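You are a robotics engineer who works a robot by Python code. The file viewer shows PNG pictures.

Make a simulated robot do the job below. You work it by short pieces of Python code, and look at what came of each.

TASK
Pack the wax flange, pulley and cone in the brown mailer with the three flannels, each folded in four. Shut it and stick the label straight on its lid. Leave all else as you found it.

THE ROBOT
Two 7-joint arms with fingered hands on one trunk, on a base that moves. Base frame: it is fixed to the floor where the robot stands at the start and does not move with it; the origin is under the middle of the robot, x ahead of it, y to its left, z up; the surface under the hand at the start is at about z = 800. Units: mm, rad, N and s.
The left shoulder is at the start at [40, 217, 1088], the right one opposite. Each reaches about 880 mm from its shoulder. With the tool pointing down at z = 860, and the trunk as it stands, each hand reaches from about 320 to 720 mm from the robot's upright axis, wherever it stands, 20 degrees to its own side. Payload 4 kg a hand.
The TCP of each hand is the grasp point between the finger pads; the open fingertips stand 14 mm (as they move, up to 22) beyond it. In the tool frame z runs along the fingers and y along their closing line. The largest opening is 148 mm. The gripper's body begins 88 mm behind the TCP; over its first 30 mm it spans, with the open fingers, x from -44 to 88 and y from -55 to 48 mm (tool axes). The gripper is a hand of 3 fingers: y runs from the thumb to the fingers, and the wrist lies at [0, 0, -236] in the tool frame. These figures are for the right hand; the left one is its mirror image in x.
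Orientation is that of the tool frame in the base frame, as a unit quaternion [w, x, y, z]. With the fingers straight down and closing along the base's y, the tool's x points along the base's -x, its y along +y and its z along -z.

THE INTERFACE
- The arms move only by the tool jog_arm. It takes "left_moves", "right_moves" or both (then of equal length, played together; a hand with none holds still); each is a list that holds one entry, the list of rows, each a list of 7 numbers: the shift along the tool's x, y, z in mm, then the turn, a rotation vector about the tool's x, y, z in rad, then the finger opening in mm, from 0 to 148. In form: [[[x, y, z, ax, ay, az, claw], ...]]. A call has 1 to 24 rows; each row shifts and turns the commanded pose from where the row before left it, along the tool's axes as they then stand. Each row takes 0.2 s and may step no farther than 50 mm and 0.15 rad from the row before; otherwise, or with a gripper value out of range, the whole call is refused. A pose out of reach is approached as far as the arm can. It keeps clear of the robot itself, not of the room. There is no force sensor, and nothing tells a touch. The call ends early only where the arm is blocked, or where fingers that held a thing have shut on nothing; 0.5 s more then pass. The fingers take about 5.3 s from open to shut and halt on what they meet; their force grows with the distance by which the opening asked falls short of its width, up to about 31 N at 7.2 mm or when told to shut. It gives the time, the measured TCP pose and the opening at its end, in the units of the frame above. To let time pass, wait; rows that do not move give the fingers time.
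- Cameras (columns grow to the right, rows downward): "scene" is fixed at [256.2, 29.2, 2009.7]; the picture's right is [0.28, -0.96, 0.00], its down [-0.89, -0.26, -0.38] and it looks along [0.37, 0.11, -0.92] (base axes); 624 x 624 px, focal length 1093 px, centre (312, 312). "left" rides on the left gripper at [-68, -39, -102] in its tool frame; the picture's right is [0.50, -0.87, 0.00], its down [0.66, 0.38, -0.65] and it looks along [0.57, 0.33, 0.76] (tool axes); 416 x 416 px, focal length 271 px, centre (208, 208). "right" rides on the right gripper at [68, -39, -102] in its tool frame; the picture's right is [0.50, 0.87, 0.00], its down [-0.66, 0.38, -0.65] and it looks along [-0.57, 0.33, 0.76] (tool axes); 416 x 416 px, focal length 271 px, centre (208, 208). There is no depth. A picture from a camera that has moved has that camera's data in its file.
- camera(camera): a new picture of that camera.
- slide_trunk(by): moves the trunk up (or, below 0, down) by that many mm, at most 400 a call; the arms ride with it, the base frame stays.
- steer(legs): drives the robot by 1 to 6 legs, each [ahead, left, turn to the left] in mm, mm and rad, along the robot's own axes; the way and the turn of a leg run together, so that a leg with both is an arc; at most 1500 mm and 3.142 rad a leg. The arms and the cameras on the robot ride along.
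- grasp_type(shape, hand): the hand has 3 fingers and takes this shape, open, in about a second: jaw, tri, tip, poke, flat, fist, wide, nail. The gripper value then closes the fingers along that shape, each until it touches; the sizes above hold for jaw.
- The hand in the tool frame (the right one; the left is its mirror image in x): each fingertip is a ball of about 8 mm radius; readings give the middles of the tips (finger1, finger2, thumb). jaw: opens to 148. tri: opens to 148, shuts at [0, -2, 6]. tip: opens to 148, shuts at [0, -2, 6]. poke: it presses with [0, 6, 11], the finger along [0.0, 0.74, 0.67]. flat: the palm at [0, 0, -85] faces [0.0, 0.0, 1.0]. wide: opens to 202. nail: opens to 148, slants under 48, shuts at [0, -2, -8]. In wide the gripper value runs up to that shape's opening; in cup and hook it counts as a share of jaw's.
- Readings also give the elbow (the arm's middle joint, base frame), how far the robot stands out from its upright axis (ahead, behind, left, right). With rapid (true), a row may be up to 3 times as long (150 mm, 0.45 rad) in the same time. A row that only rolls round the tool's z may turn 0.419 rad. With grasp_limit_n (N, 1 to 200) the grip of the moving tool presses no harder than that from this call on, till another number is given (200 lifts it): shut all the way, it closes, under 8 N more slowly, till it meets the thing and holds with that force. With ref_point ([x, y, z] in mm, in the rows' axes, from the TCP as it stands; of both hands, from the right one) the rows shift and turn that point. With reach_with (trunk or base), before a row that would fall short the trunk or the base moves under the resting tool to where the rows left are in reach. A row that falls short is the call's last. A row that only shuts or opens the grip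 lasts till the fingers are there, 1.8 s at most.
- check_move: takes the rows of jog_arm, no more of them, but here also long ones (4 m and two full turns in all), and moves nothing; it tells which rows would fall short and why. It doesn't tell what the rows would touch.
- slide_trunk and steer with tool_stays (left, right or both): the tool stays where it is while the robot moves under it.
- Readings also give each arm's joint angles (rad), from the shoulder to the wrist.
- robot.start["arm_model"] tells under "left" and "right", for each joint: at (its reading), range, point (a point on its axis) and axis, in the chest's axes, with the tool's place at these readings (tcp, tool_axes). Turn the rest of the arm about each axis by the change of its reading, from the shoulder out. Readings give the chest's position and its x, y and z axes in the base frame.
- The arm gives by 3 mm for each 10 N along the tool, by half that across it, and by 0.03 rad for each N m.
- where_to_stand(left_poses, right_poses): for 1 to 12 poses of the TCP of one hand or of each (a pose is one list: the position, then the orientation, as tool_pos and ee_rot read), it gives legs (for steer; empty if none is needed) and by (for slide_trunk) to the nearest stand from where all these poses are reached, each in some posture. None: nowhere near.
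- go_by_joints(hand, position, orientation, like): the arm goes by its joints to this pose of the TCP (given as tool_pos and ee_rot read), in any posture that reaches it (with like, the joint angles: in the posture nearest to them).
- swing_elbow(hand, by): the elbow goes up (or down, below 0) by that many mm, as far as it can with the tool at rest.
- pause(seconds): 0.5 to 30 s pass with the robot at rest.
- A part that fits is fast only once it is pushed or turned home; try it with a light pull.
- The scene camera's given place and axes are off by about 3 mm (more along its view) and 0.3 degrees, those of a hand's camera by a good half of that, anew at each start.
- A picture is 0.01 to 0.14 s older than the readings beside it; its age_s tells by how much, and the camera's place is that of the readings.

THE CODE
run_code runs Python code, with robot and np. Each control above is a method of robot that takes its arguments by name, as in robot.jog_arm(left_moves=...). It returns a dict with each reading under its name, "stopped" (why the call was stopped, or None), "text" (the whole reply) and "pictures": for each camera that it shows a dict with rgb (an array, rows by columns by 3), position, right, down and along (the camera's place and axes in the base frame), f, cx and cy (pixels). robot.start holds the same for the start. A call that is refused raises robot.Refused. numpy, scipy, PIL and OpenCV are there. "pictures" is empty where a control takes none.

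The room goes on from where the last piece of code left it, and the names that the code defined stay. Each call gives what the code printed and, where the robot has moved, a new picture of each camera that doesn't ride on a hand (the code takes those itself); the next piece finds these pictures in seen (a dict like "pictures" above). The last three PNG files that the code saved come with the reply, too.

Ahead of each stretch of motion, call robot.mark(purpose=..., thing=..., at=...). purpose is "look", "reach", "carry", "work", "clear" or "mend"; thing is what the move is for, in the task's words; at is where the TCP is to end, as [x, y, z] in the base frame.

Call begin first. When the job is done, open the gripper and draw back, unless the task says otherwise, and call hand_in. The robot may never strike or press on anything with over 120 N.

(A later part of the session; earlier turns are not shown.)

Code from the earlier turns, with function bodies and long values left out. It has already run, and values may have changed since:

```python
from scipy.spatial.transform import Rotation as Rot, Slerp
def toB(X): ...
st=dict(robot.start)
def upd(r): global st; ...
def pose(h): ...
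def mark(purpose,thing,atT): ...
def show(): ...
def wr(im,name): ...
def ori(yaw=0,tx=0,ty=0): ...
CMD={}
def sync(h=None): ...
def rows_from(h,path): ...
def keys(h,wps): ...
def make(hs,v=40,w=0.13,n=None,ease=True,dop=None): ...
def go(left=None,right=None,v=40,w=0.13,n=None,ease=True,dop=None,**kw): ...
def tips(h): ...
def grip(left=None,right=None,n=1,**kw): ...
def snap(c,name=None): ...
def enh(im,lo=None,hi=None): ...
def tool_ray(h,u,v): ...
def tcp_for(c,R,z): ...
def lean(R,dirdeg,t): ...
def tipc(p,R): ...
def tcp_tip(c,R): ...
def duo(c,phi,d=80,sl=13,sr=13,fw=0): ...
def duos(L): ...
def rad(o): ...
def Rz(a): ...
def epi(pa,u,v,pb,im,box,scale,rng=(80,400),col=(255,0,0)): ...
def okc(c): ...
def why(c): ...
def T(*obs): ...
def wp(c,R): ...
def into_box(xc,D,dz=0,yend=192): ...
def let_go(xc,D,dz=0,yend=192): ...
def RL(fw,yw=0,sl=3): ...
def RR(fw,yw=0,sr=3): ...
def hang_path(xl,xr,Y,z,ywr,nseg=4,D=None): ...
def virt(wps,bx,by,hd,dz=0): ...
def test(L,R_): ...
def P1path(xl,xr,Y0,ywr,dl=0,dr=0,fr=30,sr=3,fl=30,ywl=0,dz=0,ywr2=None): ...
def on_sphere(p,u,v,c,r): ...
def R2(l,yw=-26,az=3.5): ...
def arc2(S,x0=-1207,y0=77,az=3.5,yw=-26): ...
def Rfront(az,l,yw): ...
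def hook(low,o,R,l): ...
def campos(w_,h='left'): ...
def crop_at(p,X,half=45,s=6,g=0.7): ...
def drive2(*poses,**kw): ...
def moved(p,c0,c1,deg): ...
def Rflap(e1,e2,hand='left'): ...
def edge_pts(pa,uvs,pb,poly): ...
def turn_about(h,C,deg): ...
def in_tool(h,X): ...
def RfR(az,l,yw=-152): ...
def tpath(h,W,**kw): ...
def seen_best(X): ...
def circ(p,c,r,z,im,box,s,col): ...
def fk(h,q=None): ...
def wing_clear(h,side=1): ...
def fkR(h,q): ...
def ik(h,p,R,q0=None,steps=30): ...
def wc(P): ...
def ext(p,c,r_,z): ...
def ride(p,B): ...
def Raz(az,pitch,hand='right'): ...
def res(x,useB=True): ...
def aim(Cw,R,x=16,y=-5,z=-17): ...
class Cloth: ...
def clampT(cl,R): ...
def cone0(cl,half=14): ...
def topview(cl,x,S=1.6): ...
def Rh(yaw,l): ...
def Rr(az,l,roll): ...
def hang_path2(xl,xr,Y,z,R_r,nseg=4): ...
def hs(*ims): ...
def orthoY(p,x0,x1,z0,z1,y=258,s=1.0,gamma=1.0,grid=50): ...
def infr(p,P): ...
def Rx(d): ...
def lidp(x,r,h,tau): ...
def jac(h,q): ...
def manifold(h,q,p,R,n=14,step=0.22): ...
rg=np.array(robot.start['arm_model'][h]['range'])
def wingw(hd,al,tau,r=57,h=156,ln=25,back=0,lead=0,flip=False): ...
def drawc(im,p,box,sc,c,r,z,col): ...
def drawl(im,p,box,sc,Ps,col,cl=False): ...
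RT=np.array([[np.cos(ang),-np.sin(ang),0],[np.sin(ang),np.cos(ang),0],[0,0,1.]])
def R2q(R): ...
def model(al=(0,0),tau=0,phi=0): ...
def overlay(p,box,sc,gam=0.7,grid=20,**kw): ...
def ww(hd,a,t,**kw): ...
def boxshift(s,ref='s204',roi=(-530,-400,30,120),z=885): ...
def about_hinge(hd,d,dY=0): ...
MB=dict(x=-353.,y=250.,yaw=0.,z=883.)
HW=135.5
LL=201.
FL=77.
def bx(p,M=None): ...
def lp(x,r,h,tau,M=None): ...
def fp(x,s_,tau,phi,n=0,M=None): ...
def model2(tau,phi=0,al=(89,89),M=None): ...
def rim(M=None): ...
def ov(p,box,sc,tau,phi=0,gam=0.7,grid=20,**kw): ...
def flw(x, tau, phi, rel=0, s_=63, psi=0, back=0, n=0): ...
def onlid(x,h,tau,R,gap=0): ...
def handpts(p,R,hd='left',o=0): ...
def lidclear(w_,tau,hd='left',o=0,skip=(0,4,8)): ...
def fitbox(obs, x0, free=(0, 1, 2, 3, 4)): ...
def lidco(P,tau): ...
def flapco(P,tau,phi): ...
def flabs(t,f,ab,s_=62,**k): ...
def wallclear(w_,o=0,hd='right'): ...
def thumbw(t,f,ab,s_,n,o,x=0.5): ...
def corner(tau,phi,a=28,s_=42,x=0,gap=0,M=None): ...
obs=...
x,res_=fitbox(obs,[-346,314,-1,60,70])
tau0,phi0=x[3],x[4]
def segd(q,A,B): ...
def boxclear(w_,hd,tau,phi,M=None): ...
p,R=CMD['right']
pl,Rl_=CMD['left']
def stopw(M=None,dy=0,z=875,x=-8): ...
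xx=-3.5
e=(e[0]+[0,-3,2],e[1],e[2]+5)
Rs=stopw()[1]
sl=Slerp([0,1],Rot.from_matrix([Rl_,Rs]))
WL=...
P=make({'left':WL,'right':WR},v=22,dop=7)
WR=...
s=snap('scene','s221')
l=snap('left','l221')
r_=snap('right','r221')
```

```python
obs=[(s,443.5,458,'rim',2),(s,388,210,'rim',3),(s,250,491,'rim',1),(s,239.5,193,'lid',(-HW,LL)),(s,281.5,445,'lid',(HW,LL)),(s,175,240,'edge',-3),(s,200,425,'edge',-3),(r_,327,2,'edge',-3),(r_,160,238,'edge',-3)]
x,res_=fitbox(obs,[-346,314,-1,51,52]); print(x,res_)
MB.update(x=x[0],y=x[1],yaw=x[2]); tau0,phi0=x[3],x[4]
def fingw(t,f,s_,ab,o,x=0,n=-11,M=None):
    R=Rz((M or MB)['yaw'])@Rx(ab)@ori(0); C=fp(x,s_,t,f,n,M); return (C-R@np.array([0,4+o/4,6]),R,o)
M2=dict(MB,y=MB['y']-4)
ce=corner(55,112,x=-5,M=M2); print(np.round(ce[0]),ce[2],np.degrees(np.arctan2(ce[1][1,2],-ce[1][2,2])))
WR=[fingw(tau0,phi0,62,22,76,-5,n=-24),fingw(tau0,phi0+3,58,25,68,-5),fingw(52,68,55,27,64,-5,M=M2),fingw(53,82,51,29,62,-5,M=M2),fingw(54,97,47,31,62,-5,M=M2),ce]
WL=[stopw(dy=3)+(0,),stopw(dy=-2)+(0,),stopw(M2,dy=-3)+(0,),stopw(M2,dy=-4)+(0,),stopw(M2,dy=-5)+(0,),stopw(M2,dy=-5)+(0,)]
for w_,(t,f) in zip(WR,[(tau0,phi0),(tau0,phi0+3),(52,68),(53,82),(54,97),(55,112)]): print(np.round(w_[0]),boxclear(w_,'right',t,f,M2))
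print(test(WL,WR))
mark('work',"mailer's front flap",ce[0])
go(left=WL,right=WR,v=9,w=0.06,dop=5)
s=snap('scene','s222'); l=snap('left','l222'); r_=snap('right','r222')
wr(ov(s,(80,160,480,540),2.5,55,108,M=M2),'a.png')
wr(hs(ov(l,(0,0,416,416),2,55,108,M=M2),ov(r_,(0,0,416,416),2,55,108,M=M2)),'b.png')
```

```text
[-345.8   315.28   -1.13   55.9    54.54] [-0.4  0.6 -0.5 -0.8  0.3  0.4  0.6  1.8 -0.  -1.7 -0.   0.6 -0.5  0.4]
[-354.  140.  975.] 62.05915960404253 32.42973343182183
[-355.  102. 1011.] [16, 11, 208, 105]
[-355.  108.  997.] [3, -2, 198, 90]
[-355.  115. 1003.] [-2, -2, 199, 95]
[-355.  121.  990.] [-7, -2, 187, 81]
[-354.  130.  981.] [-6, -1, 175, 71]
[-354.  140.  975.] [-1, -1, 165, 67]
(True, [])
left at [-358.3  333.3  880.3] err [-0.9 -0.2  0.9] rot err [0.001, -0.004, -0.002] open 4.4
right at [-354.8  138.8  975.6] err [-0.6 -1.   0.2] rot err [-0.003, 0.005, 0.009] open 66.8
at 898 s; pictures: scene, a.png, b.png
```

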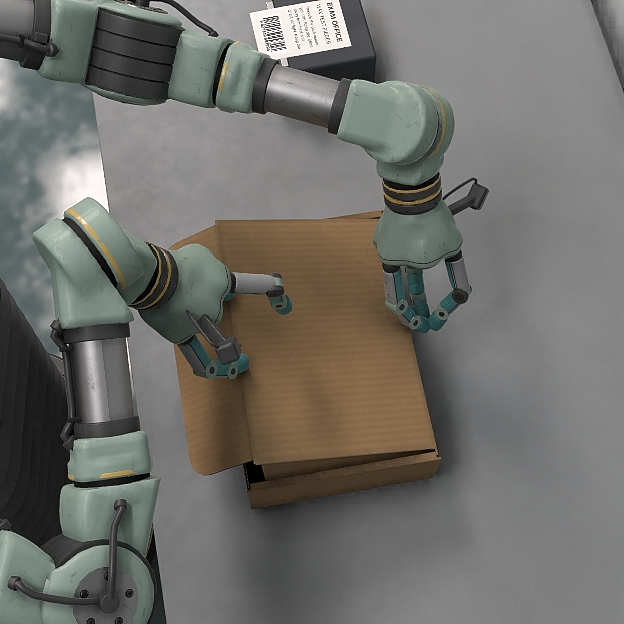

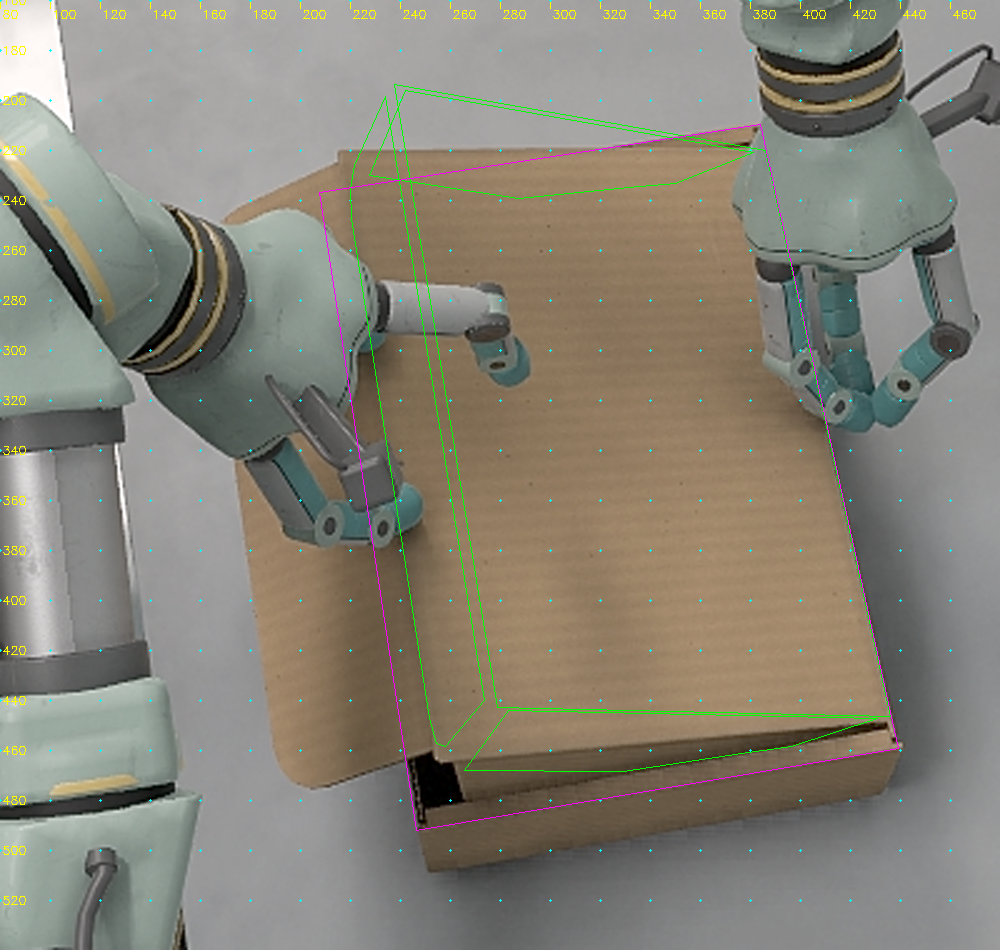

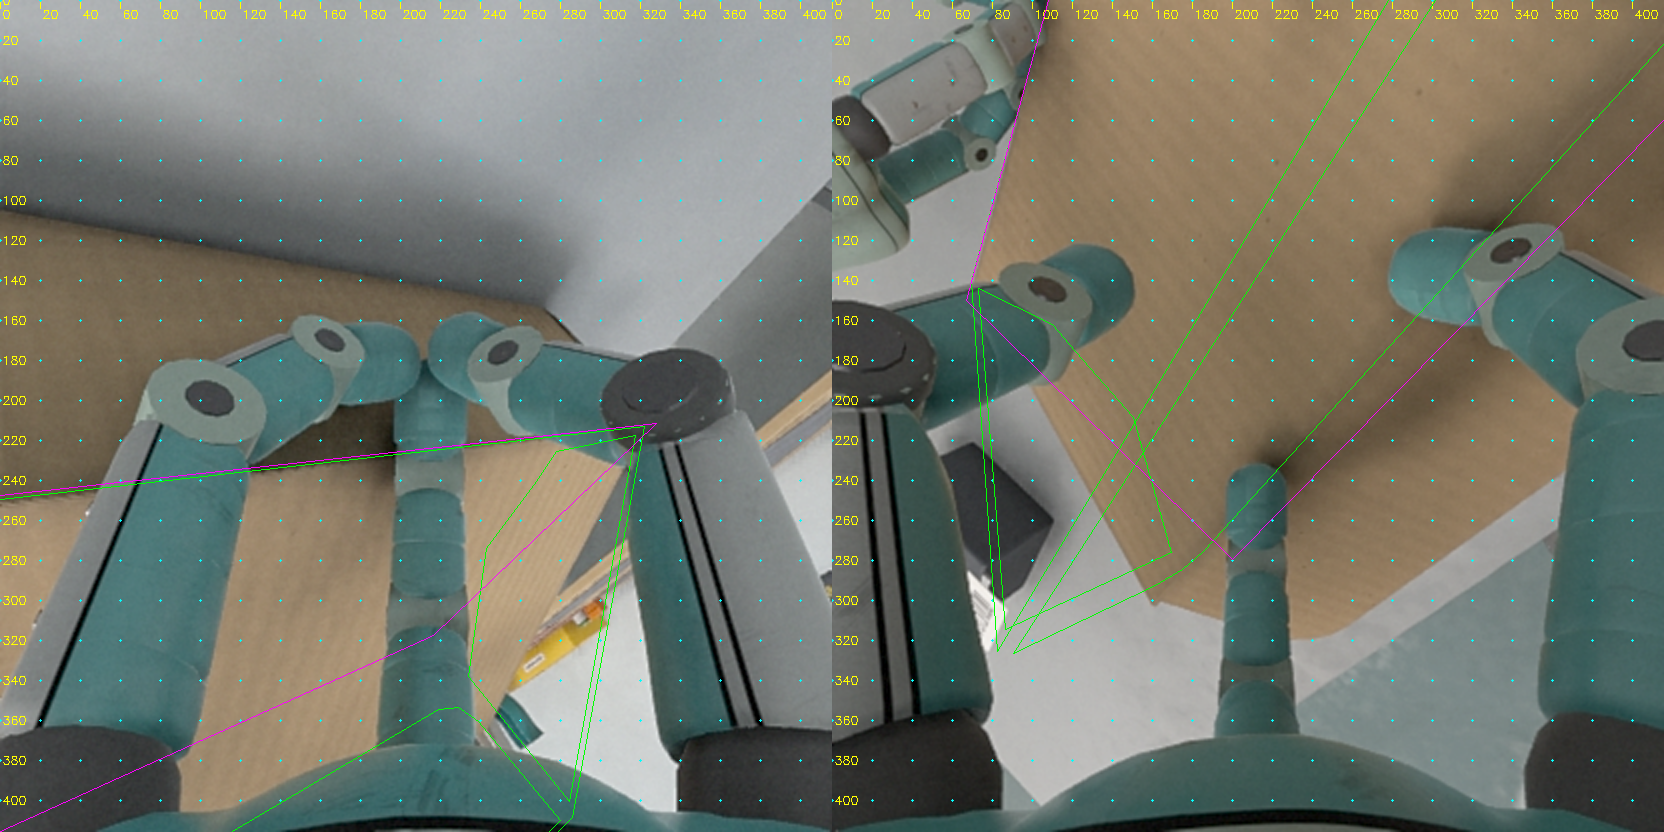

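```python
print(st['right_fingertips'],st['right_opening'])
obs=[(s,441,457.5,'rim',2),(s,246.5,491.5,'rim',1),(s,215.5,220.5,'lid',(-HW,LL)),(s,254.5,464,'lid',(HW,LL)),(s,176,365,'edge',-3),(s,188,450,'edge',-3),(r_,160,302,'lid',(-HW,LL)),(r_,400,247,'edge',-3)]
x,res_=fitbox(obs,[-346,312,-1,74,55]); print(x,res_)
MB.update(x=x[0],y=x[1],yaw=x[2])
def ltips(o,zt=9):
    r=(o+14)/2; return np.array([[r*0.866,r/2,zt],[-r*0.866,r/2,zt],[0,-r-1,zt]])
def dual(zlow,dy=0,o=136,lam=35,x=-22,M=None):
    M=M or MB; R=Rz(M['yaw'])@ori(-30,lam,0); B=ltips(o)@R.T; k=np.argmin(B[:,2])
    return (bx([x,14.5+dy,zlow-883],M)-B[k],R,o)
d=dual(872); Tt=d[0]+ltips(136)@d[1].T; print(Tt.round(1)); 
for t in (50,52,55,75): print(t,[lidco(q,t).round(1) for q in Tt][1:], [lidco(q,t).round(1) for q in Tt][0])
print(test([dual(915,dy=12,o=70),dual(872,dy=4),dual(840),dual(830)],None))
```

```text
[[36.5, 19.5, 6.8], [-38.4, 24.3, 6.1], [-0.1, -38.6, 5.9]] 66.8
[-346.29  312.67   -0.57   71.48   38.8 ] [ 0.9  0.8  2.9  1.5  1.2  0.8  2.4 -1.9 -6.8 -6.9 -1.6  2.4  3.7]
[[-276.6  261.5  936.5]
 [-368.1  327.4  872. ]
 [-274.9  392.3  936.8]]
50 [array([-22. ,  -0.9, -18.2]), array([ 70.6, -92.9, -26.9])] [70.2 -8.6 73.1]
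52 [array([-22. ,  -0.3, -18.2]), array([ 70.6, -91.9, -30.2])] [ 70.2 -11.1  72.7]
55 [array([-22. ,   0.7, -18.2]), array([ 70.6, -90.2, -34.9])] [ 70.2 -14.9  72. ]
75 [array([-22. ,   6.9, -16.9]), array([ 70.6, -72.8, -63.7])] [ 70.2 -38.6  62.6]
(True, [])
at 898 s; pictures: scene
```

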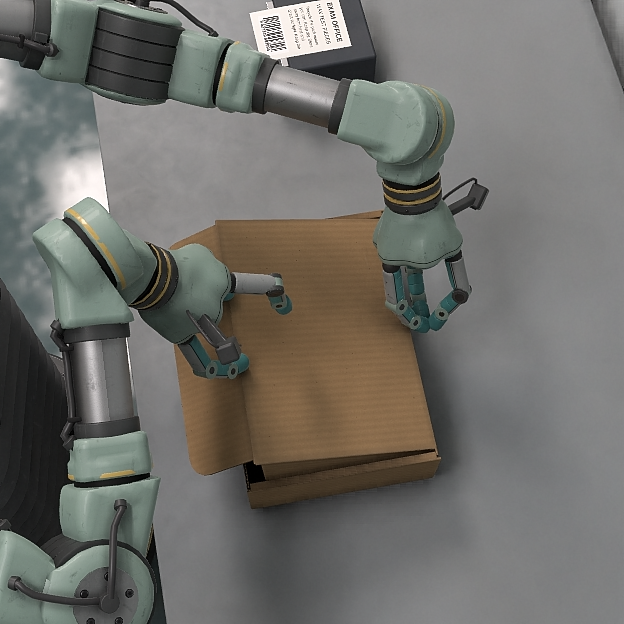

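```python
def ltips(o,zt=6):
    r=(o+14)/2; return np.array([[r*0.866,r/2,zt],[-r*0.866,r/2,zt],[0,-r-1,zt]])
def dual(zlow,dy=0,o=136,lam=35,x=-30,M=None):
    M=M or MB; R=Rz(M['yaw'])@ori(-30,lam,0); B=ltips(o)@R.T; k=np.argmin(B[:,2])
    return (bx([x,14.5+dy,zlow-883],M)-B[k],R,o)
WL=[dual(890,dy=14,o=25,x=-18),dual(897,dy=8,o=70,x=-24),dual(893,dy=4,o=115),dual(876,dy=3)]
p,R=CMD['right']
WR=[(p+[0,-12,25],R,66),fingw(55,54,62,34,66,-5,n=-26),fingw(55,54,90,46,62,-5,n=-22),fingw(55,54,104,60,58,-5,n=-4)]
P=make({'left':WL,'right':WR},v=18,dop=7)
for a,b in list(zip(P['left'],P['right']))[::2]: print(np.round(a[0]),round(a[2]),boxclear(a,'left',54,54),np.round(b[0]),round(b[2]),boxclear(b,'right',55,54))
print(test(WL,WR))
mark('mend',"mailer's front flap",WR[-1][0])
go(left=WL,right=WR,v=18,dop=7)
s=snap('scene','s223'); l=snap('left','l223'); r_=snap('right','r223')
wr(ov(s,(80,160,480,540),2.5,55,54),'a.png')
wr(hs(ov(l,(0,0,416,416),2,55,54),ov(r_,(0,0,416,416),2,55,54)),'b.png')
```

```text
[-356.  336.  886.] 5 [0, 133, 4, 167] [-354.  138.  981.] 63 [2, -4, 172, 73]
[-354.  340.  899.] 17 [10, 138, 10, 175] [-354.  132.  994.] 65 [10, -8, 184, 84]
[-350.  341.  909.] 30 [17, 134, 18, 179] [-354.  125. 1004.] 66 [15, -9, 196, 93]
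[-346.  339.  917.] 45 [19, 128, 19, 179] [-354.  114. 1012.] 66 [20, 2, 209, 102]
[-342.  337.  923.] 60 [17, 121, 17, 177] [-354.  102. 1018.] 66 [28, 12, 223, 109]
[-338.  334.  928.] 76 [15, 116, 15, 176] [-353.   91. 1019.] 65 [34, 16, 233, 112]
[-334.  333.  932.] 91 [14, 111, 14, 172] [-354.   80. 1016.] 64 [41, 15, 243, 112]
[-330.  332.  934.] 106 [12, 107, 12, 169] [-354.   71. 1012.] 63 [48, 14, 250, 110]
[-325.  331.  934.] 119 [9, 104, 9, 164] [-354.   62. 1005.] 61 [55, 14, 257, 107]
[-320.  330.  928.] 131 [8, 103, 7, 157] [-354.   55.  993.] 59 [62, 15, 262, 99]
(True, [])
left at [-318.3  330.1  922.7] err [-0.1  0.2 -1.2] rot err [-0.001, -0.0, -0.002] open 135.2
right at [-353.3   56.3  986.7] err [ 0.6  3.8 -0.5] rot err [-0.002, -0.004, 0.004] open 58.2
at 904 s; pictures: scene, a.png, b.png
```

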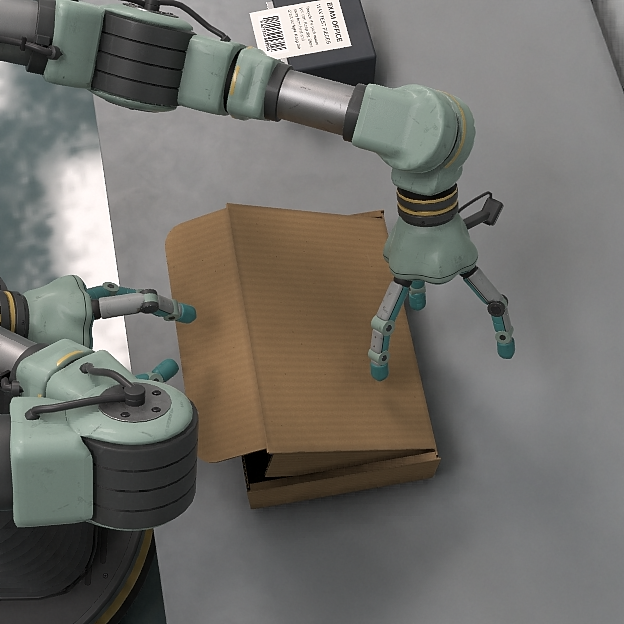

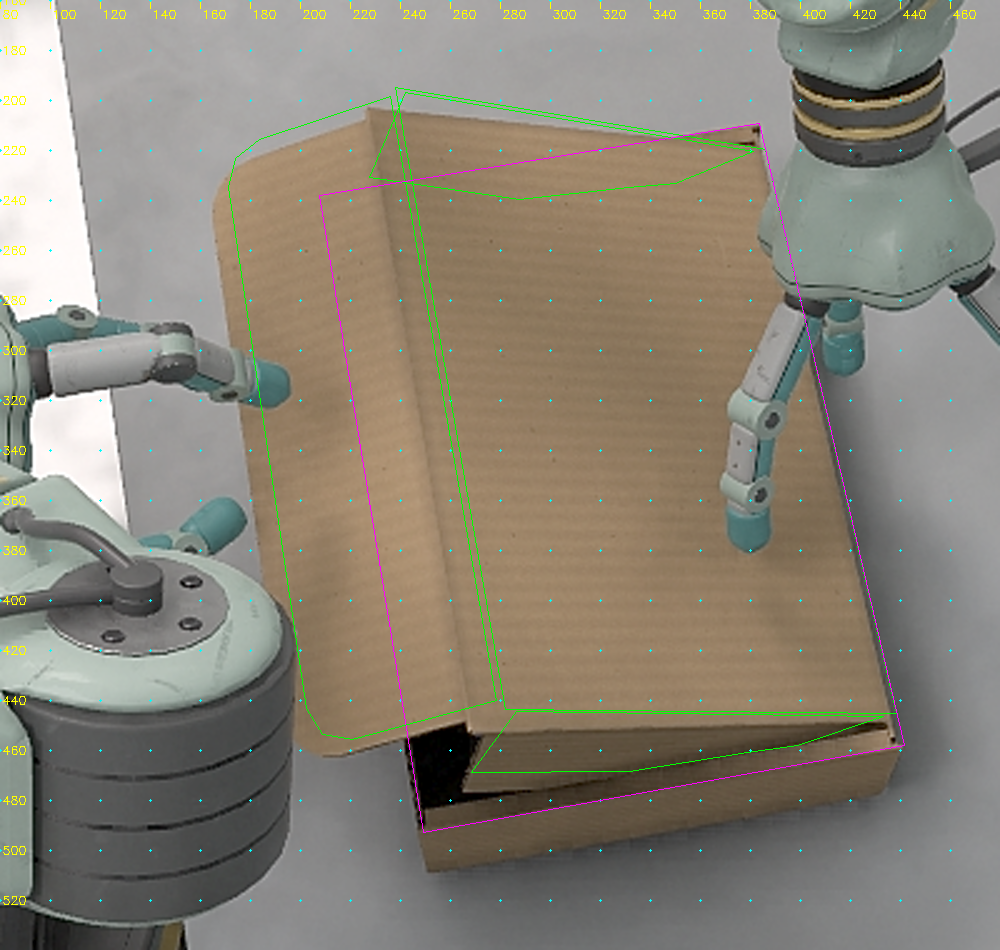

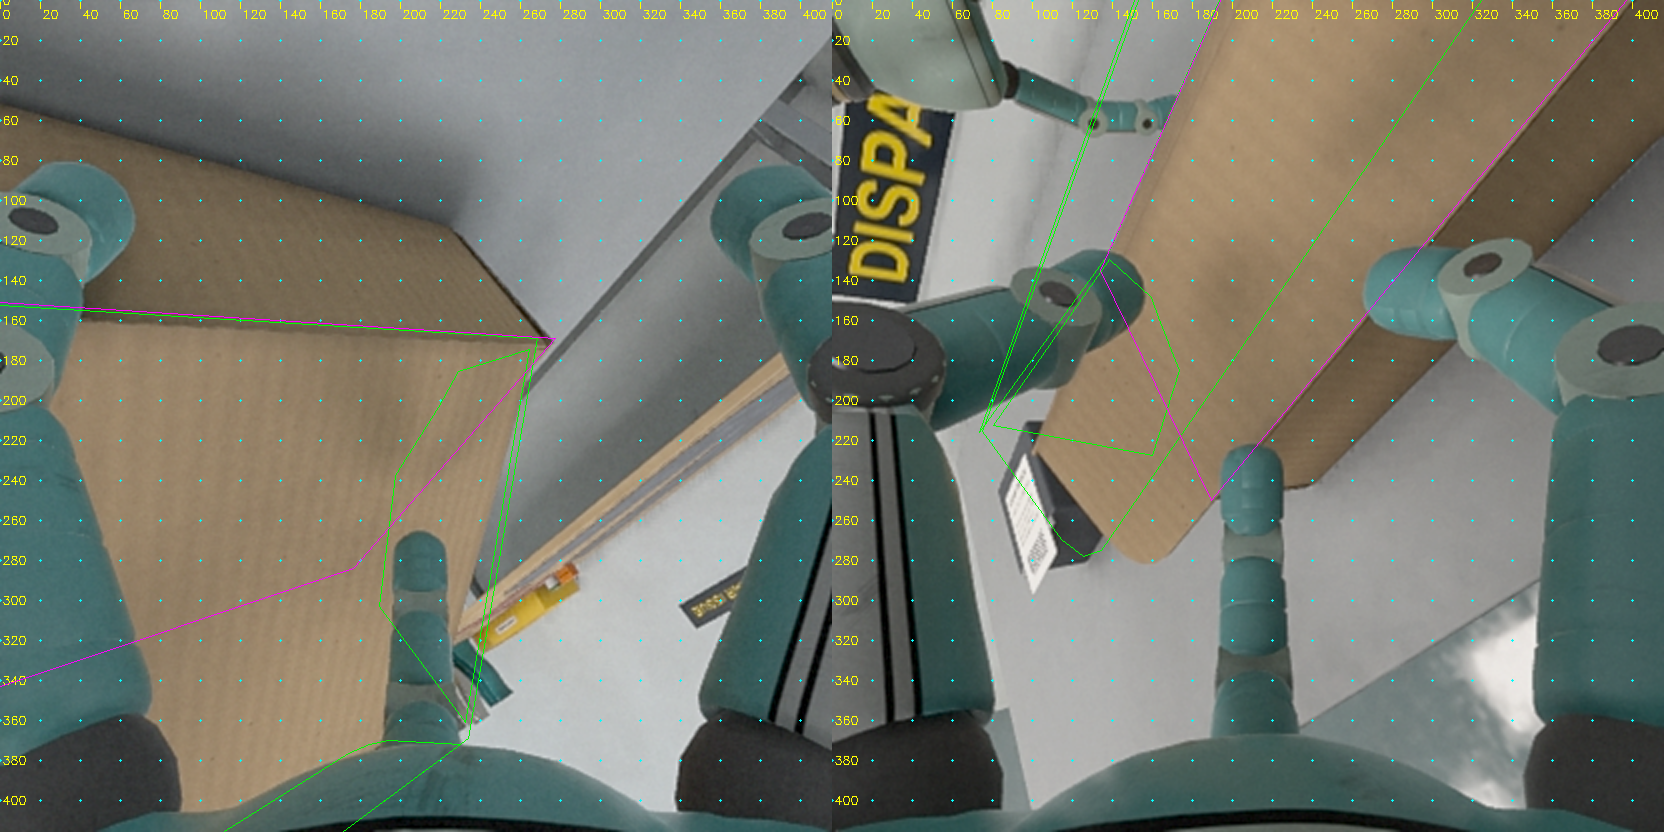

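```python
show()
obs=[(s,441,457.5,'rim',2),(s,384.5,210.5,'rim',3),(s,246.5,491.5,'rim',1),(s,226.5,203,'lid',(-HW,LL)),(s,268,453,'lid',(HW,LL)),(s,165.5,250,'edge',-3),(s,190,400,'edge',-3),(r_,396,2,'edge',-3),(r_,180,262,'edge',-3),(l,277,171,'rim',2)]
x,res_=fitbox(obs,[-346,312,-1,62,55]); print(x,res_)
MB.update(x=x[0],y=x[1],yaw=x[2]); tau0,phi0=x[3],x[4]
print([lidco(t,tau0).round(1) for t in tips('left')]); print([flapco(t,tau0,phi0).round(1) for t in tips('right')])
xx=-2
A=[thumbw(tau0,phi0,72,66,-30,54,xx),thumbw(tau0,phi0,90,62,-20,42,xx),thumbw(tau0,phi0,104,61,-15,26,xx)]
def flab2(t,f,ab,s_=62,n=1.0,o=0): 
    return wp(fp(xx,s_,t,f,n),Rz(MB['yaw'])@Rx(ab)@ori(0))+(o,)
F=[flab2(tau0,phi0,104),flab2(58,62,110),flab2(54,75,115),flab2(52,90,119),flab2(52,106,120)]
P=make({'right':A},v=12,dop=6)
for b in P['right']: print(np.round(b[0]),round(b[2]),boxclear(b,'right',tau0,phi0))
print([wallclear(w_) for w_ in F]); print(test(None,A+F))
```

```text
t 903.6 base [-421. -335.] 79.9 chest z 1279.6
left [-318.3  330.1  922.7] y [-0.42 -0.86 -0.29] z [ 0.57 -0.01 -0.82] open 135.2 jaw q [1.094, 0.077, -0.703, 0.658, 1.653, -1.573, -2.756] elb [-576.   75. 1133.]
right [-353.3   56.3  986.7] y [ 0.   -0.5  -0.86] z [ 0.01  0.86 -0.5 ] open 58.2 jaw q [1.431, -0.026, -2.269, 2.421, 1.545, -2.871, 0.527] elb [-169.   26. 1211.]
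[-346.02  311.2    -0.7    60.4    54.08] [-0.7  1.4 -1.4 -0.8  1.2  1.6  1.7  0.7  2.1 -2.8  1.  -1.9 -0.7 -0.2 -0.6 -0.2]
[array([-31.8,  -1.9, -20.7]), array([ 62.1, -26.5,  68.5]), array([ 62.8, -91.9, -46.3])]
[array([ 28.4,  82.6, -21.4]), array([-36.3,  83.8, -22.1]), array([ -4.6,  37.7, -54.1])]
[-353.   50.  975.] 57 [59, 10, 260, 86]
[-352.   48.  963.] 56 [60, 11, 259, 77]
[-351.   48.  953.] 55 [62, 15, 258, 70]
[-351.   49.  949.] 52 [65, 16, 257, 65]
[-351.   59.  946.] 46 [60, 11, 245, 56]
[-351.   67.  945.] 41 [56, 7, 235, 50]
[-351.   71.  946.] 36 [55, 5, 231, 49]
[-351.   73.  947.] 30 [54, 3, 228, 47]
[-351.   74.  949.] 26 [54, 3, 228, 47]
[53, 47, 34, 18, 4]
(False, [('right', 'row 1, 2, 3, 4, 5, 6, 7, 8 (row 1: joint 3, 6 at its end (1 is at the ')])
at 904 s; pictures: scene
```

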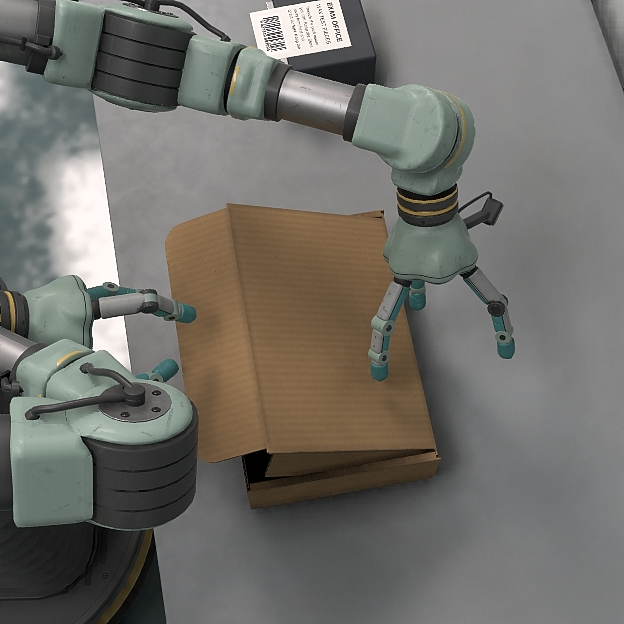

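```python
p,R=pose('right'); q=np.array(st['right_joint angles'])
for qq in manifold('right',q,p,R,n=12,step=0.2)[::2]:
    print(np.round(qq,2),np.round(fk('right',qq)[3]),'OK' if ((qq>rg[:,0])&(qq<rg[:,1])).all() else '')
c=robot.check_move(right_moves=[rows_from('right',keys('right',A)[1:])]); print(c['text'][:900])
```

```text
[ 0.52  0.24 -1.38  2.41  0.47 -2.41 -1.17] [-111. -159.  969.] OK
[ 0.66  0.26 -1.51  2.41  0.64 -2.55 -0.9 ] [ -99. -123.  996.] OK
[ 0.79  0.25 -1.64  2.41  0.83 -2.68 -0.63] [ -93.  -91. 1025.] OK
[ 0.92  0.24 -1.76  2.41  1.03 -2.8  -0.35] [ -94.  -62. 1056.] OK
[ 1.04  0.21 -1.88  2.41  1.22 -2.91 -0.08] [-100.  -35. 1089.] 
[ 1.18  0.15 -2.02  2.41  1.41 -2.98  0.2 ] [-114.   -9. 1128.] 
[ 1.43 -0.03 -2.27  2.42  1.54 -2.87  0.53] [-169.   28. 1211.] 
[ 1.58 -0.16 -2.41  2.41  1.41 -2.57  0.52] [-213.   35. 1262.] OK
[ 1.73 -0.35 -2.55  2.41  1.35 -2.32  0.63] [-279.   26. 1311.] OK
[ 1.87 -0.56 -2.68  2.41  1.27 -2.07  0.74] [-350.   -3. 1344.] 
[ 1.99 -0.78 -2.78  2.41  1.18 -1.83  0.87] [-419.  -47. 1358.] 
[ 2.11 -1.01 -2.87  2.41  1.07 -1.6   1.02] [-479. -104. 1352.] 
[ 2.24 -1.24 -2.93  2.41  0.94 -1.4   1.2 ] [-523. -165. 1328.] 
right hand would fall short: row 1, 2, 3 (row 1: joint 3, 6 at its end (1 is at the shoulder); short by 19.0 mm and 0.105 rad; the last pose is in reach with the trunk moved by -150.0 mm; with reach_with the robot looks for a place from which the rows are in reach)
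right fingertips at the last pose, as now bent (base frame): [[580.0, 242.0, 932.0], [637.0, 271.0, 932.0], [602.0, 268.0, 986.0]]
at 904 s; pictures: scene
```

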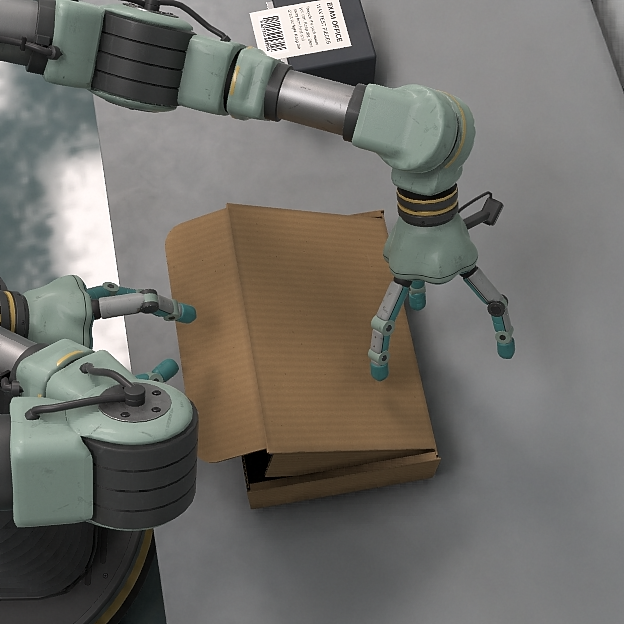

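```python
q0=np.array(st['right_joint angles']); P0,R0=fkR('right',q0); off0=pose('right')[0]-P0[-1]; print(off0)
for tgt in (thumbw(tau0,phi0,64,52,-46,58,xx),thumbw(tau0,phi0,72,66,-34,58,xx),thumbw(tau0,phi0,66,60,-40,58,xx)):
    qT,P=ik('right',tgt[0]-off0,tgt[1],np.array([0.75,0.25,-1.6,2.41,0.77,-2.63,-0.72]),steps=8); print('qT',np.round(qT,2),np.round(P[3]),np.round(tgt[0]))
    for f in np.linspace(0,1,9):
        P,Rq=fkR('right',q0+(qT-q0)*f); w_=(P[-1]+off0,Rq,58); print('  ',np.round(w_[0]),np.round(Rq[:,2],2),boxclear(w_,'right',tau0,phi0))
```

```text
[ 0.92  4.13 -2.24]
qT [ 0.76  0.28 -1.75  2.39  0.6  -2.6  -0.66] [ -87. -103. 1016.] [-351.   49.  972.]
   [-353.   56.  987.] [ 0.01  0.87 -0.5 ] [56, 11, 258, 91]
   [-369.   50.  981.] [-0.04  0.86 -0.51] [59, 12, 261, 90]
   [-380.   45.  977.] [-0.07  0.85 -0.52] [62, 14, 263, 89]
   [-387.   43.  976.] [-0.1   0.85 -0.52] [64, 16, 265, 89]
   [-389.   42.  975.] [-0.11  0.86 -0.51] [65, 16, 265, 88]
   [-387.   43.  975.] [-0.1   0.86 -0.49] [64, 15, 265, 87]
   [-380.   45.  975.] [-0.08  0.88 -0.48] [63, 13, 264, 86]
   [-367.   47.  973.] [-0.05  0.89 -0.46] [61, 11, 262, 84]
   [-351.   49.  972.] [-0.    0.9  -0.44] [60, 10, 261, 83]
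qT [ 0.79  0.28 -1.95  2.29  0.37 -2.54 -0.56] [ -85. -101. 1019.] [-351.   45.  952.]
   [-353.   56.  987.] [ 0.01  0.87 -0.5 ] [56, 11, 258, 91]
   [-366.   54.  979.] [-0.03  0.87 -0.5 ] [55, 7, 257, 85]
   [-375.   52.  972.] [-0.07  0.87 -0.49] [55, 7, 256, 81]
   [-380.   51.  968.] [-0.09  0.88 -0.47] [56, 8, 256, 77]
   [-381.   50.  964.] [-0.09  0.89 -0.44] [57, 9, 255, 74]
   [-379.   50.  961.] [-0.09  0.91 -0.42] [57, 11, 255, 71]
   [-373.   49.  958.] [-0.07  0.92 -0.38] [59, 12, 256, 70]
   [-364.   48.  955.] [-0.04  0.94 -0.35] [61, 14, 258, 69]
   [-351.   45.  952.] [-0.    0.95 -0.31] [65, 18, 261, 71]
qT [ 0.77  0.28 -1.82  2.36  0.53 -2.57 -0.63] [ -85. -104. 1017.] [-351.   45.  962.]
   [-353.   56.  987.] [ 0.01  0.87 -0.5 ] [56, 11, 258, 91]
   [-367.   51.  980.] [-0.04  0.86 -0.51] [58, 11, 260, 88]
   [-378.   47.  975.] [-0.07  0.86 -0.51] [60, 12, 261, 86]
   [-384.   44.  972.] [-0.09  0.86 -0.5 ] [62, 14, 262, 85]
   [-386.   43.  970.] [-0.1   0.87 -0.49] [63, 15, 262, 84]
   [-384.   44.  968.] [-0.1   0.88 -0.47] [63, 15, 262, 82]
   [-377.   44.  966.] [-0.08  0.89 -0.45] [63, 14, 262, 81]
   [-366.   45.  964.] [-0.04  0.9  -0.43] [62, 14, 261, 79]
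   [-351.   45.  962.] [-0.    0.91 -0.41] [63, 15, 261, 79]
at 904 s; pictures: none, as the robot has not moved
```

```python
mark('mend',"mailer's front flap",tgt[0])
try:
    r=upd(robot.go_by_joints(hand='right',position=[float(v) for v in toB(tgt[0])],orientation=R2q(RT@tgt[1]),like=[float(v) for v in qT])); sync('right'); print(r.get('stopped'))
except robot.Refused as e: print('refused',e)
show()
A=[thumbw(tau0,phi0,80,65,-27,50,xx),thumbw(tau0,phi0,94,62,-19,38,xx),thumbw(tau0,phi0,104,61,-14.5,24,xx)]
print(test(None,A+F))
s=snap('scene','s224'); r_=snap('right','r224')
wr(hs(ov(s,(80,160,480,540),2.2,tau0,phi0),ov(r_,(0,0,416,416),2,tau0,phi0)),'a.png')
```

```text
None
t 905.8 base [-421. -335.] 79.9 chest z 1279.4
left [-317.5  330.2  923.4] y [-0.42 -0.86 -0.29] z [ 0.57 -0.01 -0.82] open 135.2 jaw q [1.098, 0.073, -0.703, 0.651, 1.653, -1.573, -2.759] elb [-575.   76. 1134.]
right [-350.9   45.1  962.2] y [-0.   -0.41 -0.91] z [-0.    0.91 -0.41] open 58.2 jaw q [0.74, 0.288, -1.792, 2.36, 0.471, -2.531, -0.689] elb [ -83. -112. 1011.]
(False, [('right', "row 2, 3, 4, 5, 6, 7, 8 (row 2: the arm would meet the robot's body; s")])
at 906 s; pictures: scene, a.png
```

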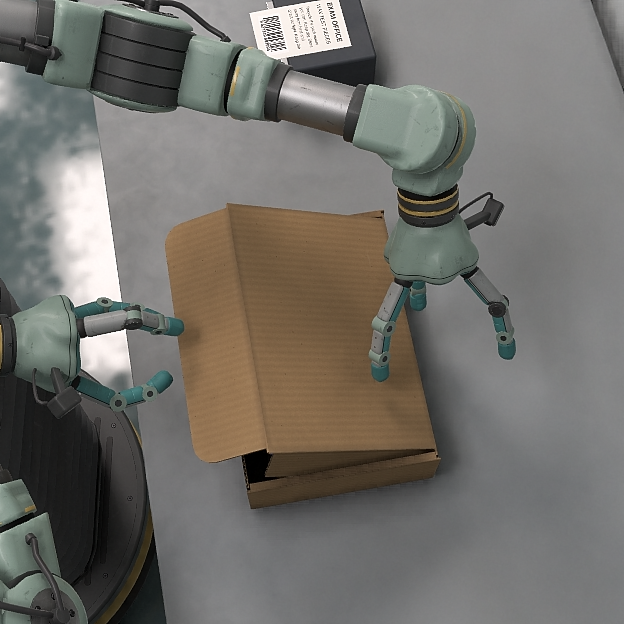

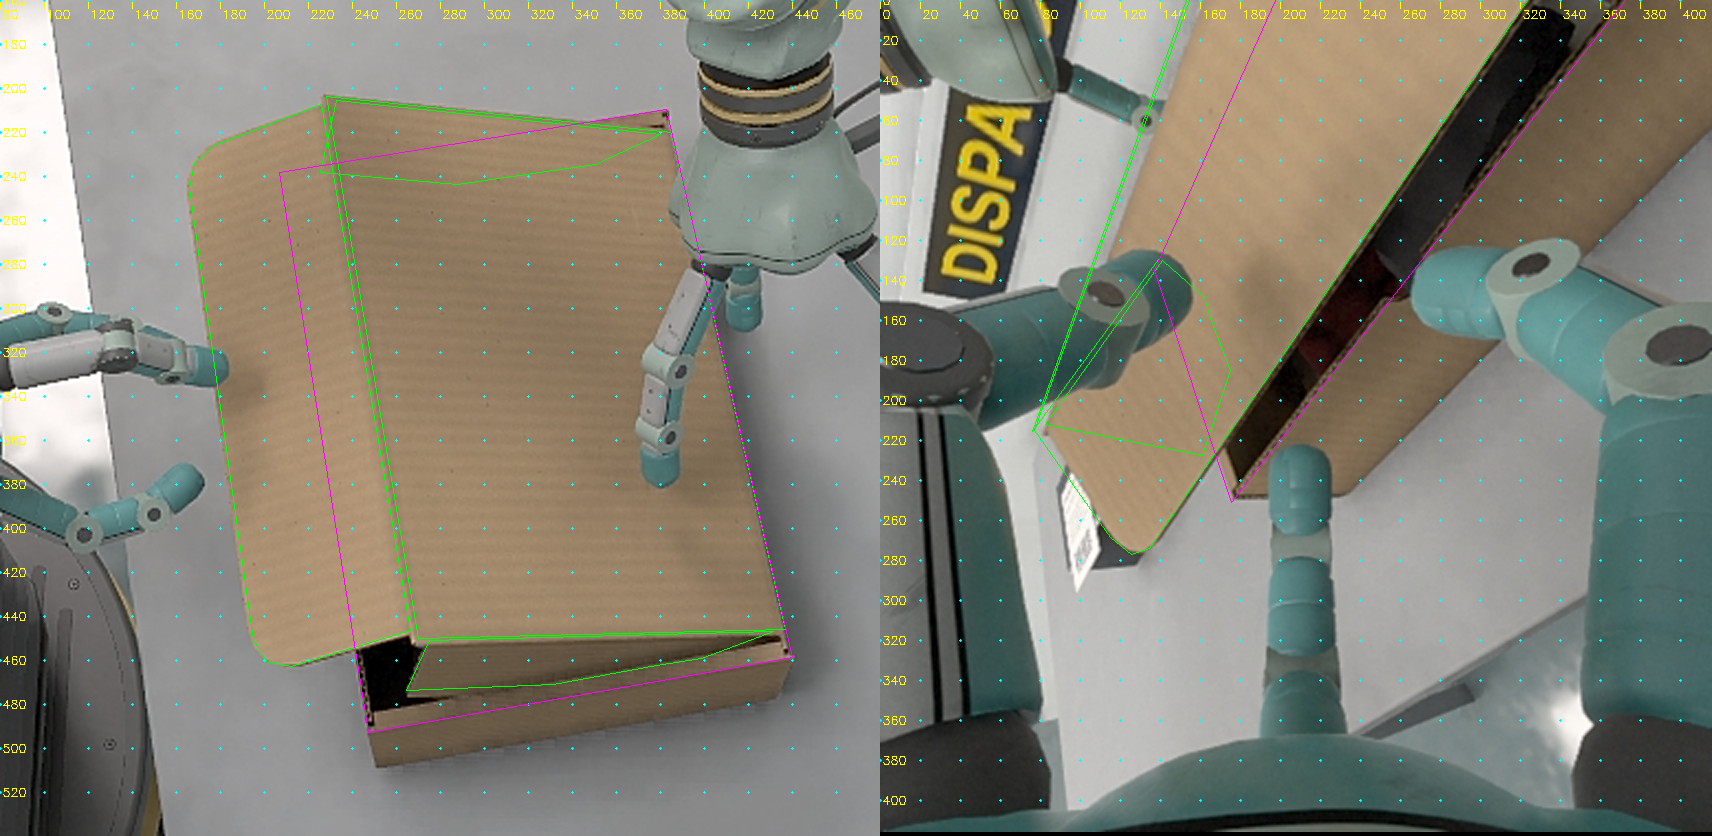

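```python
def Rab(ab,psi): return Rz(MB['yaw'])@Rx(ab)@Rot.from_euler('y',-psi,degrees=True).as_matrix()@ori(0)
def thumb2(t,f,ab,s_,n,o,psi,x=None,M=None):
    R=Rab(ab,psi); C=fp(xx if x is None else x,s_,t,f,n,M); return (C-R@np.array([0,-8.3-o/2,5.6]),R,o)
def pinch2(t,f,ab,psi,s_=60,n=1.0,o=0): return wp(fp(xx,s_,t,f,n),Rab(ab,psi))+(o,)
for psi in (-10,-16,-22):
    A=[thumb2(tau0,phi0,80,65,-27,50,psi*0.6),thumb2(tau0,phi0,94,61,-19,38,psi),thumb2(tau0,phi0,104,59,-14.5,24,psi)]
    F=[pinch2(tau0,phi0,104,psi),pinch2(58,62,110,psi),pinch2(54,75,115,psi),pinch2(51,90,118,psi),pinch2(51,106,118,psi*0.7)]
    print(psi,test(None,A+F),[wallclear(w_) for w_ in F],[boxclear(b,'right',tau0,phi0)[1] for b in make({'right':A},v=12,dop=6)['right']])
```

```text
-10 (False, [('right', "row 2, 3, 4, 5, 6, 7, 8 (row 2: the arm would meet the robot's body; s")]) [51, 42, 32, 22, 8] [13, 13, 11, 8, 5, 3, 2]
-16 (False, [('right', "row 3, 4, 5, 6, 7, 8 (row 3: the arm would meet the robot's body; shor")]) [48, 40, 32, 23, 8] [13, 12, 11, 8, 5, 3, 2]
-22 (False, [('right', "row 3 (row 3: the arm would meet the robot's body; short by 2.0 mm and")]) [44, 37, 32, 24, 8] [13, 12, 12, 11, 7, 4, 3, 2]
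at 906 s; pictures: scene
```

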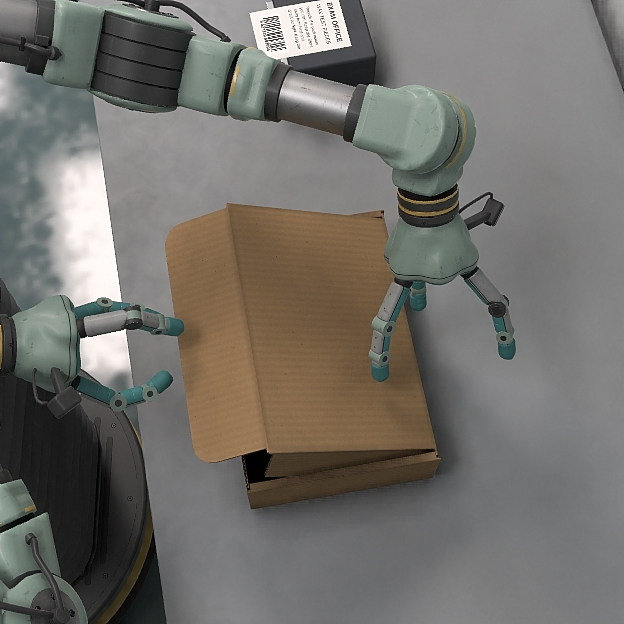

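```python
psi=-25
A=[thumb2(tau0,phi0,80,65,-27,50,psi*0.65),thumb2(tau0,phi0,94,61,-19,38,psi),thumb2(tau0,phi0,104,58,-15,25,psi)]
F=[pinch2(58,62,110,psi,s_=59),pinch2(54,75,115,psi,s_=59),pinch2(51.5,90,118,psi,s_=59),pinch2(51.5,106,118,psi,s_=59)]
print(test(None,A+F))
WL=[dual(875,dy=3),dual(873,dy=2),dual(872,dy=1)]
mark('reach',"mailer's front flap",A[-1][0])
go(left=WL,right=A,v=12,dop=6)
grip(right=0,grasp_limit_n=12)
print([lidco(t,51).round(1) for t in tips('left')]); print([flapco(t,tau0,phi0).round(1) for t in tips('right')])
s=snap('scene','s225'); r_=snap('right','r225'); l=snap('left','l225')
wr(ov(s,(80,160,480,540),2.2,tau0,phi0),'a.png')
wr(hs(ov(l,(0,0,416,416),2,tau0,phi0),ov(r_,(0,0,416,416),2,tau0,phi0)),'b.png')
```

```text
(True, [])
left at [-317.1  326.8  919.5] err [ 0.7  0.4 -0.4] rot err [0.0, 0.002, 0.001] open 135.2
right at [-348.4   77.3  950.7] err [ 0.1 -0.3  0.2] rot err [-0.002, -0.003, -0.0] open 22.8
right at [-348.5   78.1  950.6] err [0.  0.6 0.1] rot err [-0.002, -0.003, -0.0] open 4.8
[array([-30.6,  -0.7, -19.6]), array([ 63.4, -10.5,  72.2]), array([ 63.8, -93.7, -30.4])]
[array([ 2. , 58.6,  6.6]), array([-7.2, 63.8,  7.4]), array([-2.3, 58.7, -6. ])]
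at 910 s; pictures: scene, a.png, b.png
```

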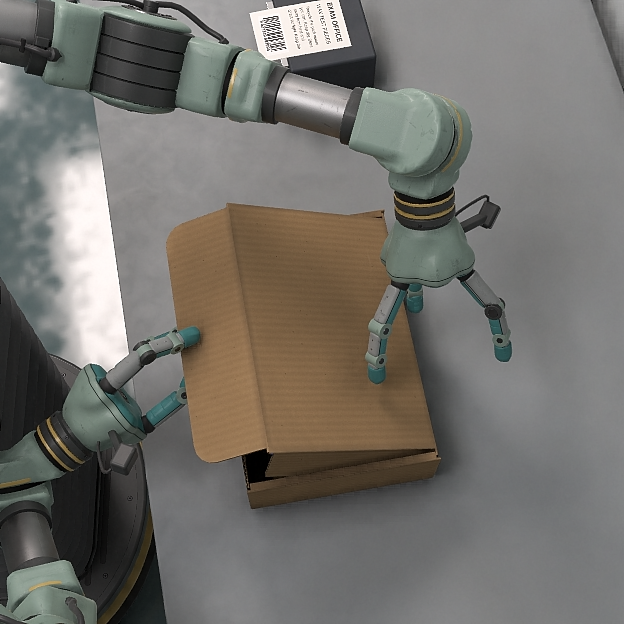

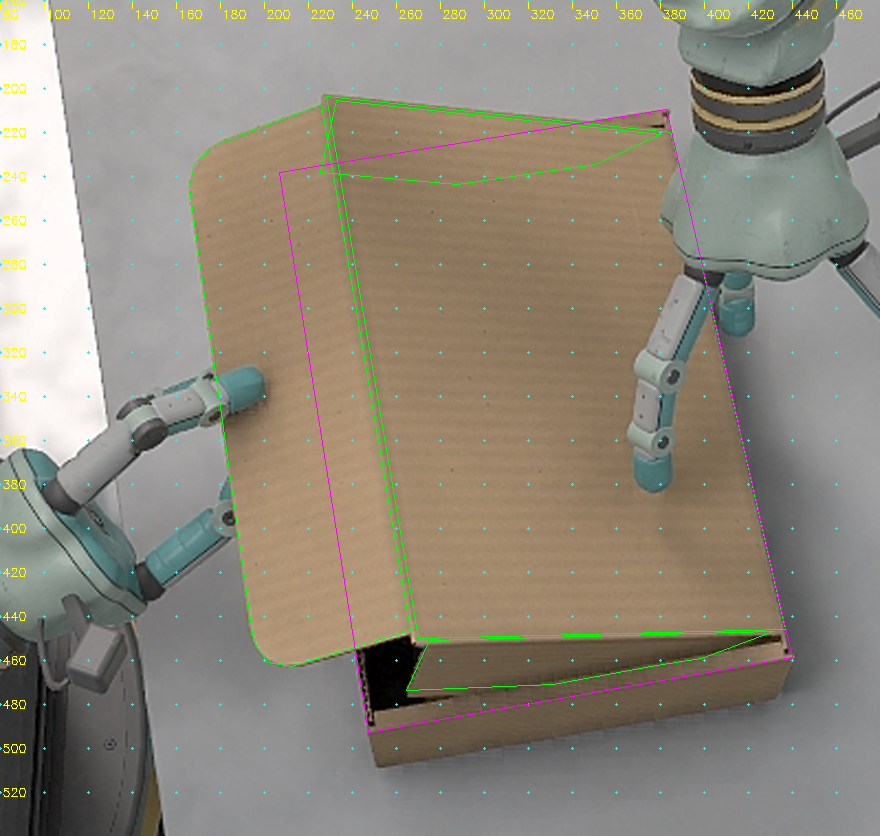

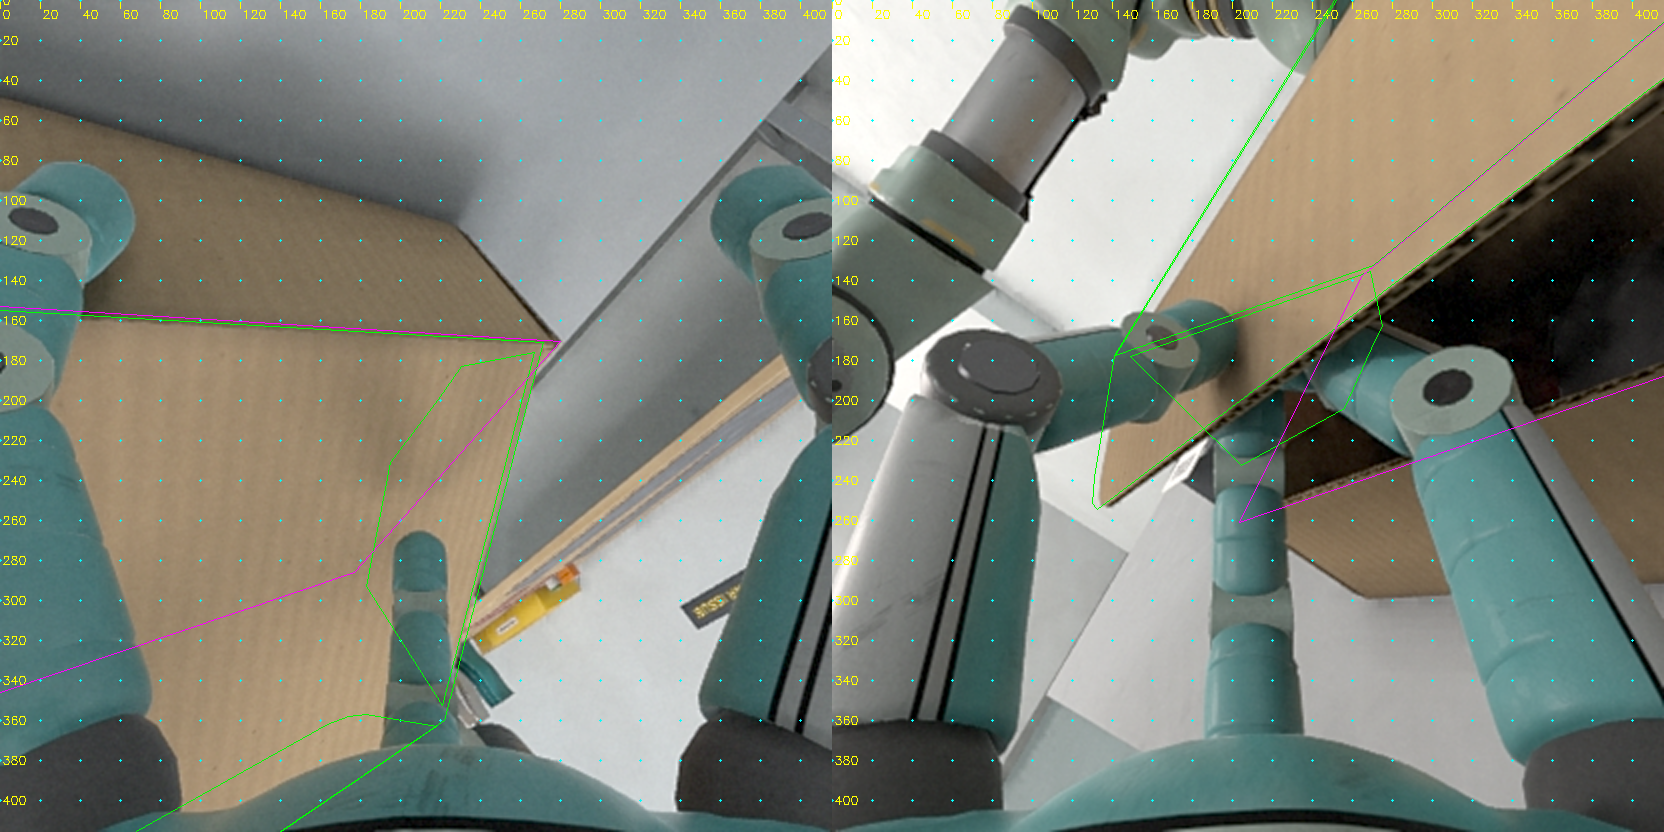

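```python
def pinch2(t,f,ab,psi,s_=60,n=1.0,o=0,dy=0): return wp(fp(xx,s_,t,f,n,dict(MB,y=MB['y']+dy)),Rab(ab,psi))+(o,)
print(pinch2(tau0,phi0,104,psi,s_=59.5)[0],CMD['right'][0])
F=[pinch2(57.5,61,110,psi,s_=59.5,dy=1),pinch2(53.5,74,116,psi,s_=59.5,dy=3),pinch2(51.5,90,119,psi,s_=60,dy=5),pinch2(51.5,100,119,psi,s_=60.5,dy=5),pinch2(51.5,108,117,psi,s_=61,dy=5)]
print([wallclear(w_) for w_ in F])
mark('work',"mailer's front flap",F[-1][0])
go(right=F,v=8,w=0.05)
for h in ('left','right'):
    p,R=pose(h); print(h,(p-CMD[h][0]).round(1),st[h+'_fingertips'])
s=snap('scene','s226'); r_=snap('right','r226'); l=snap('left','l226')
M2=dict(MB,y=MB['y']+5)
wr(ov(s,(80,160,480,540),2.5,51.5,105,M=M2),'a.png')
wr(hs(ov(l,(0,0,416,416),2,51.5,105,M=M2),ov(r_,(0,0,416,416),2,51.5,105,M=M2)),'b.png')
```

```text
[-348.33   77.91  953.45] [-348.51   77.55  950.48]
[38, 34, 19, 9, 3]
right at [-348.5  131.   946.5] err [-0.8 -3.5  0.1] rot err [0.013, 0.003, 0.007] open 5.0
left [0.2 1.6 2.5] [[-67.2, 37.3, 5.9], [66.5, 36.1, 6.2], [0.5, -77.0, 6.0]]
right [-0.8 -3.5  0.1] [[4.8, 0.5, 6.4], [-4.7, 4.5, 6.2], [-0.1, -11.9, 6.0]]
at 912 s; pictures: scene, a.png, b.png
```

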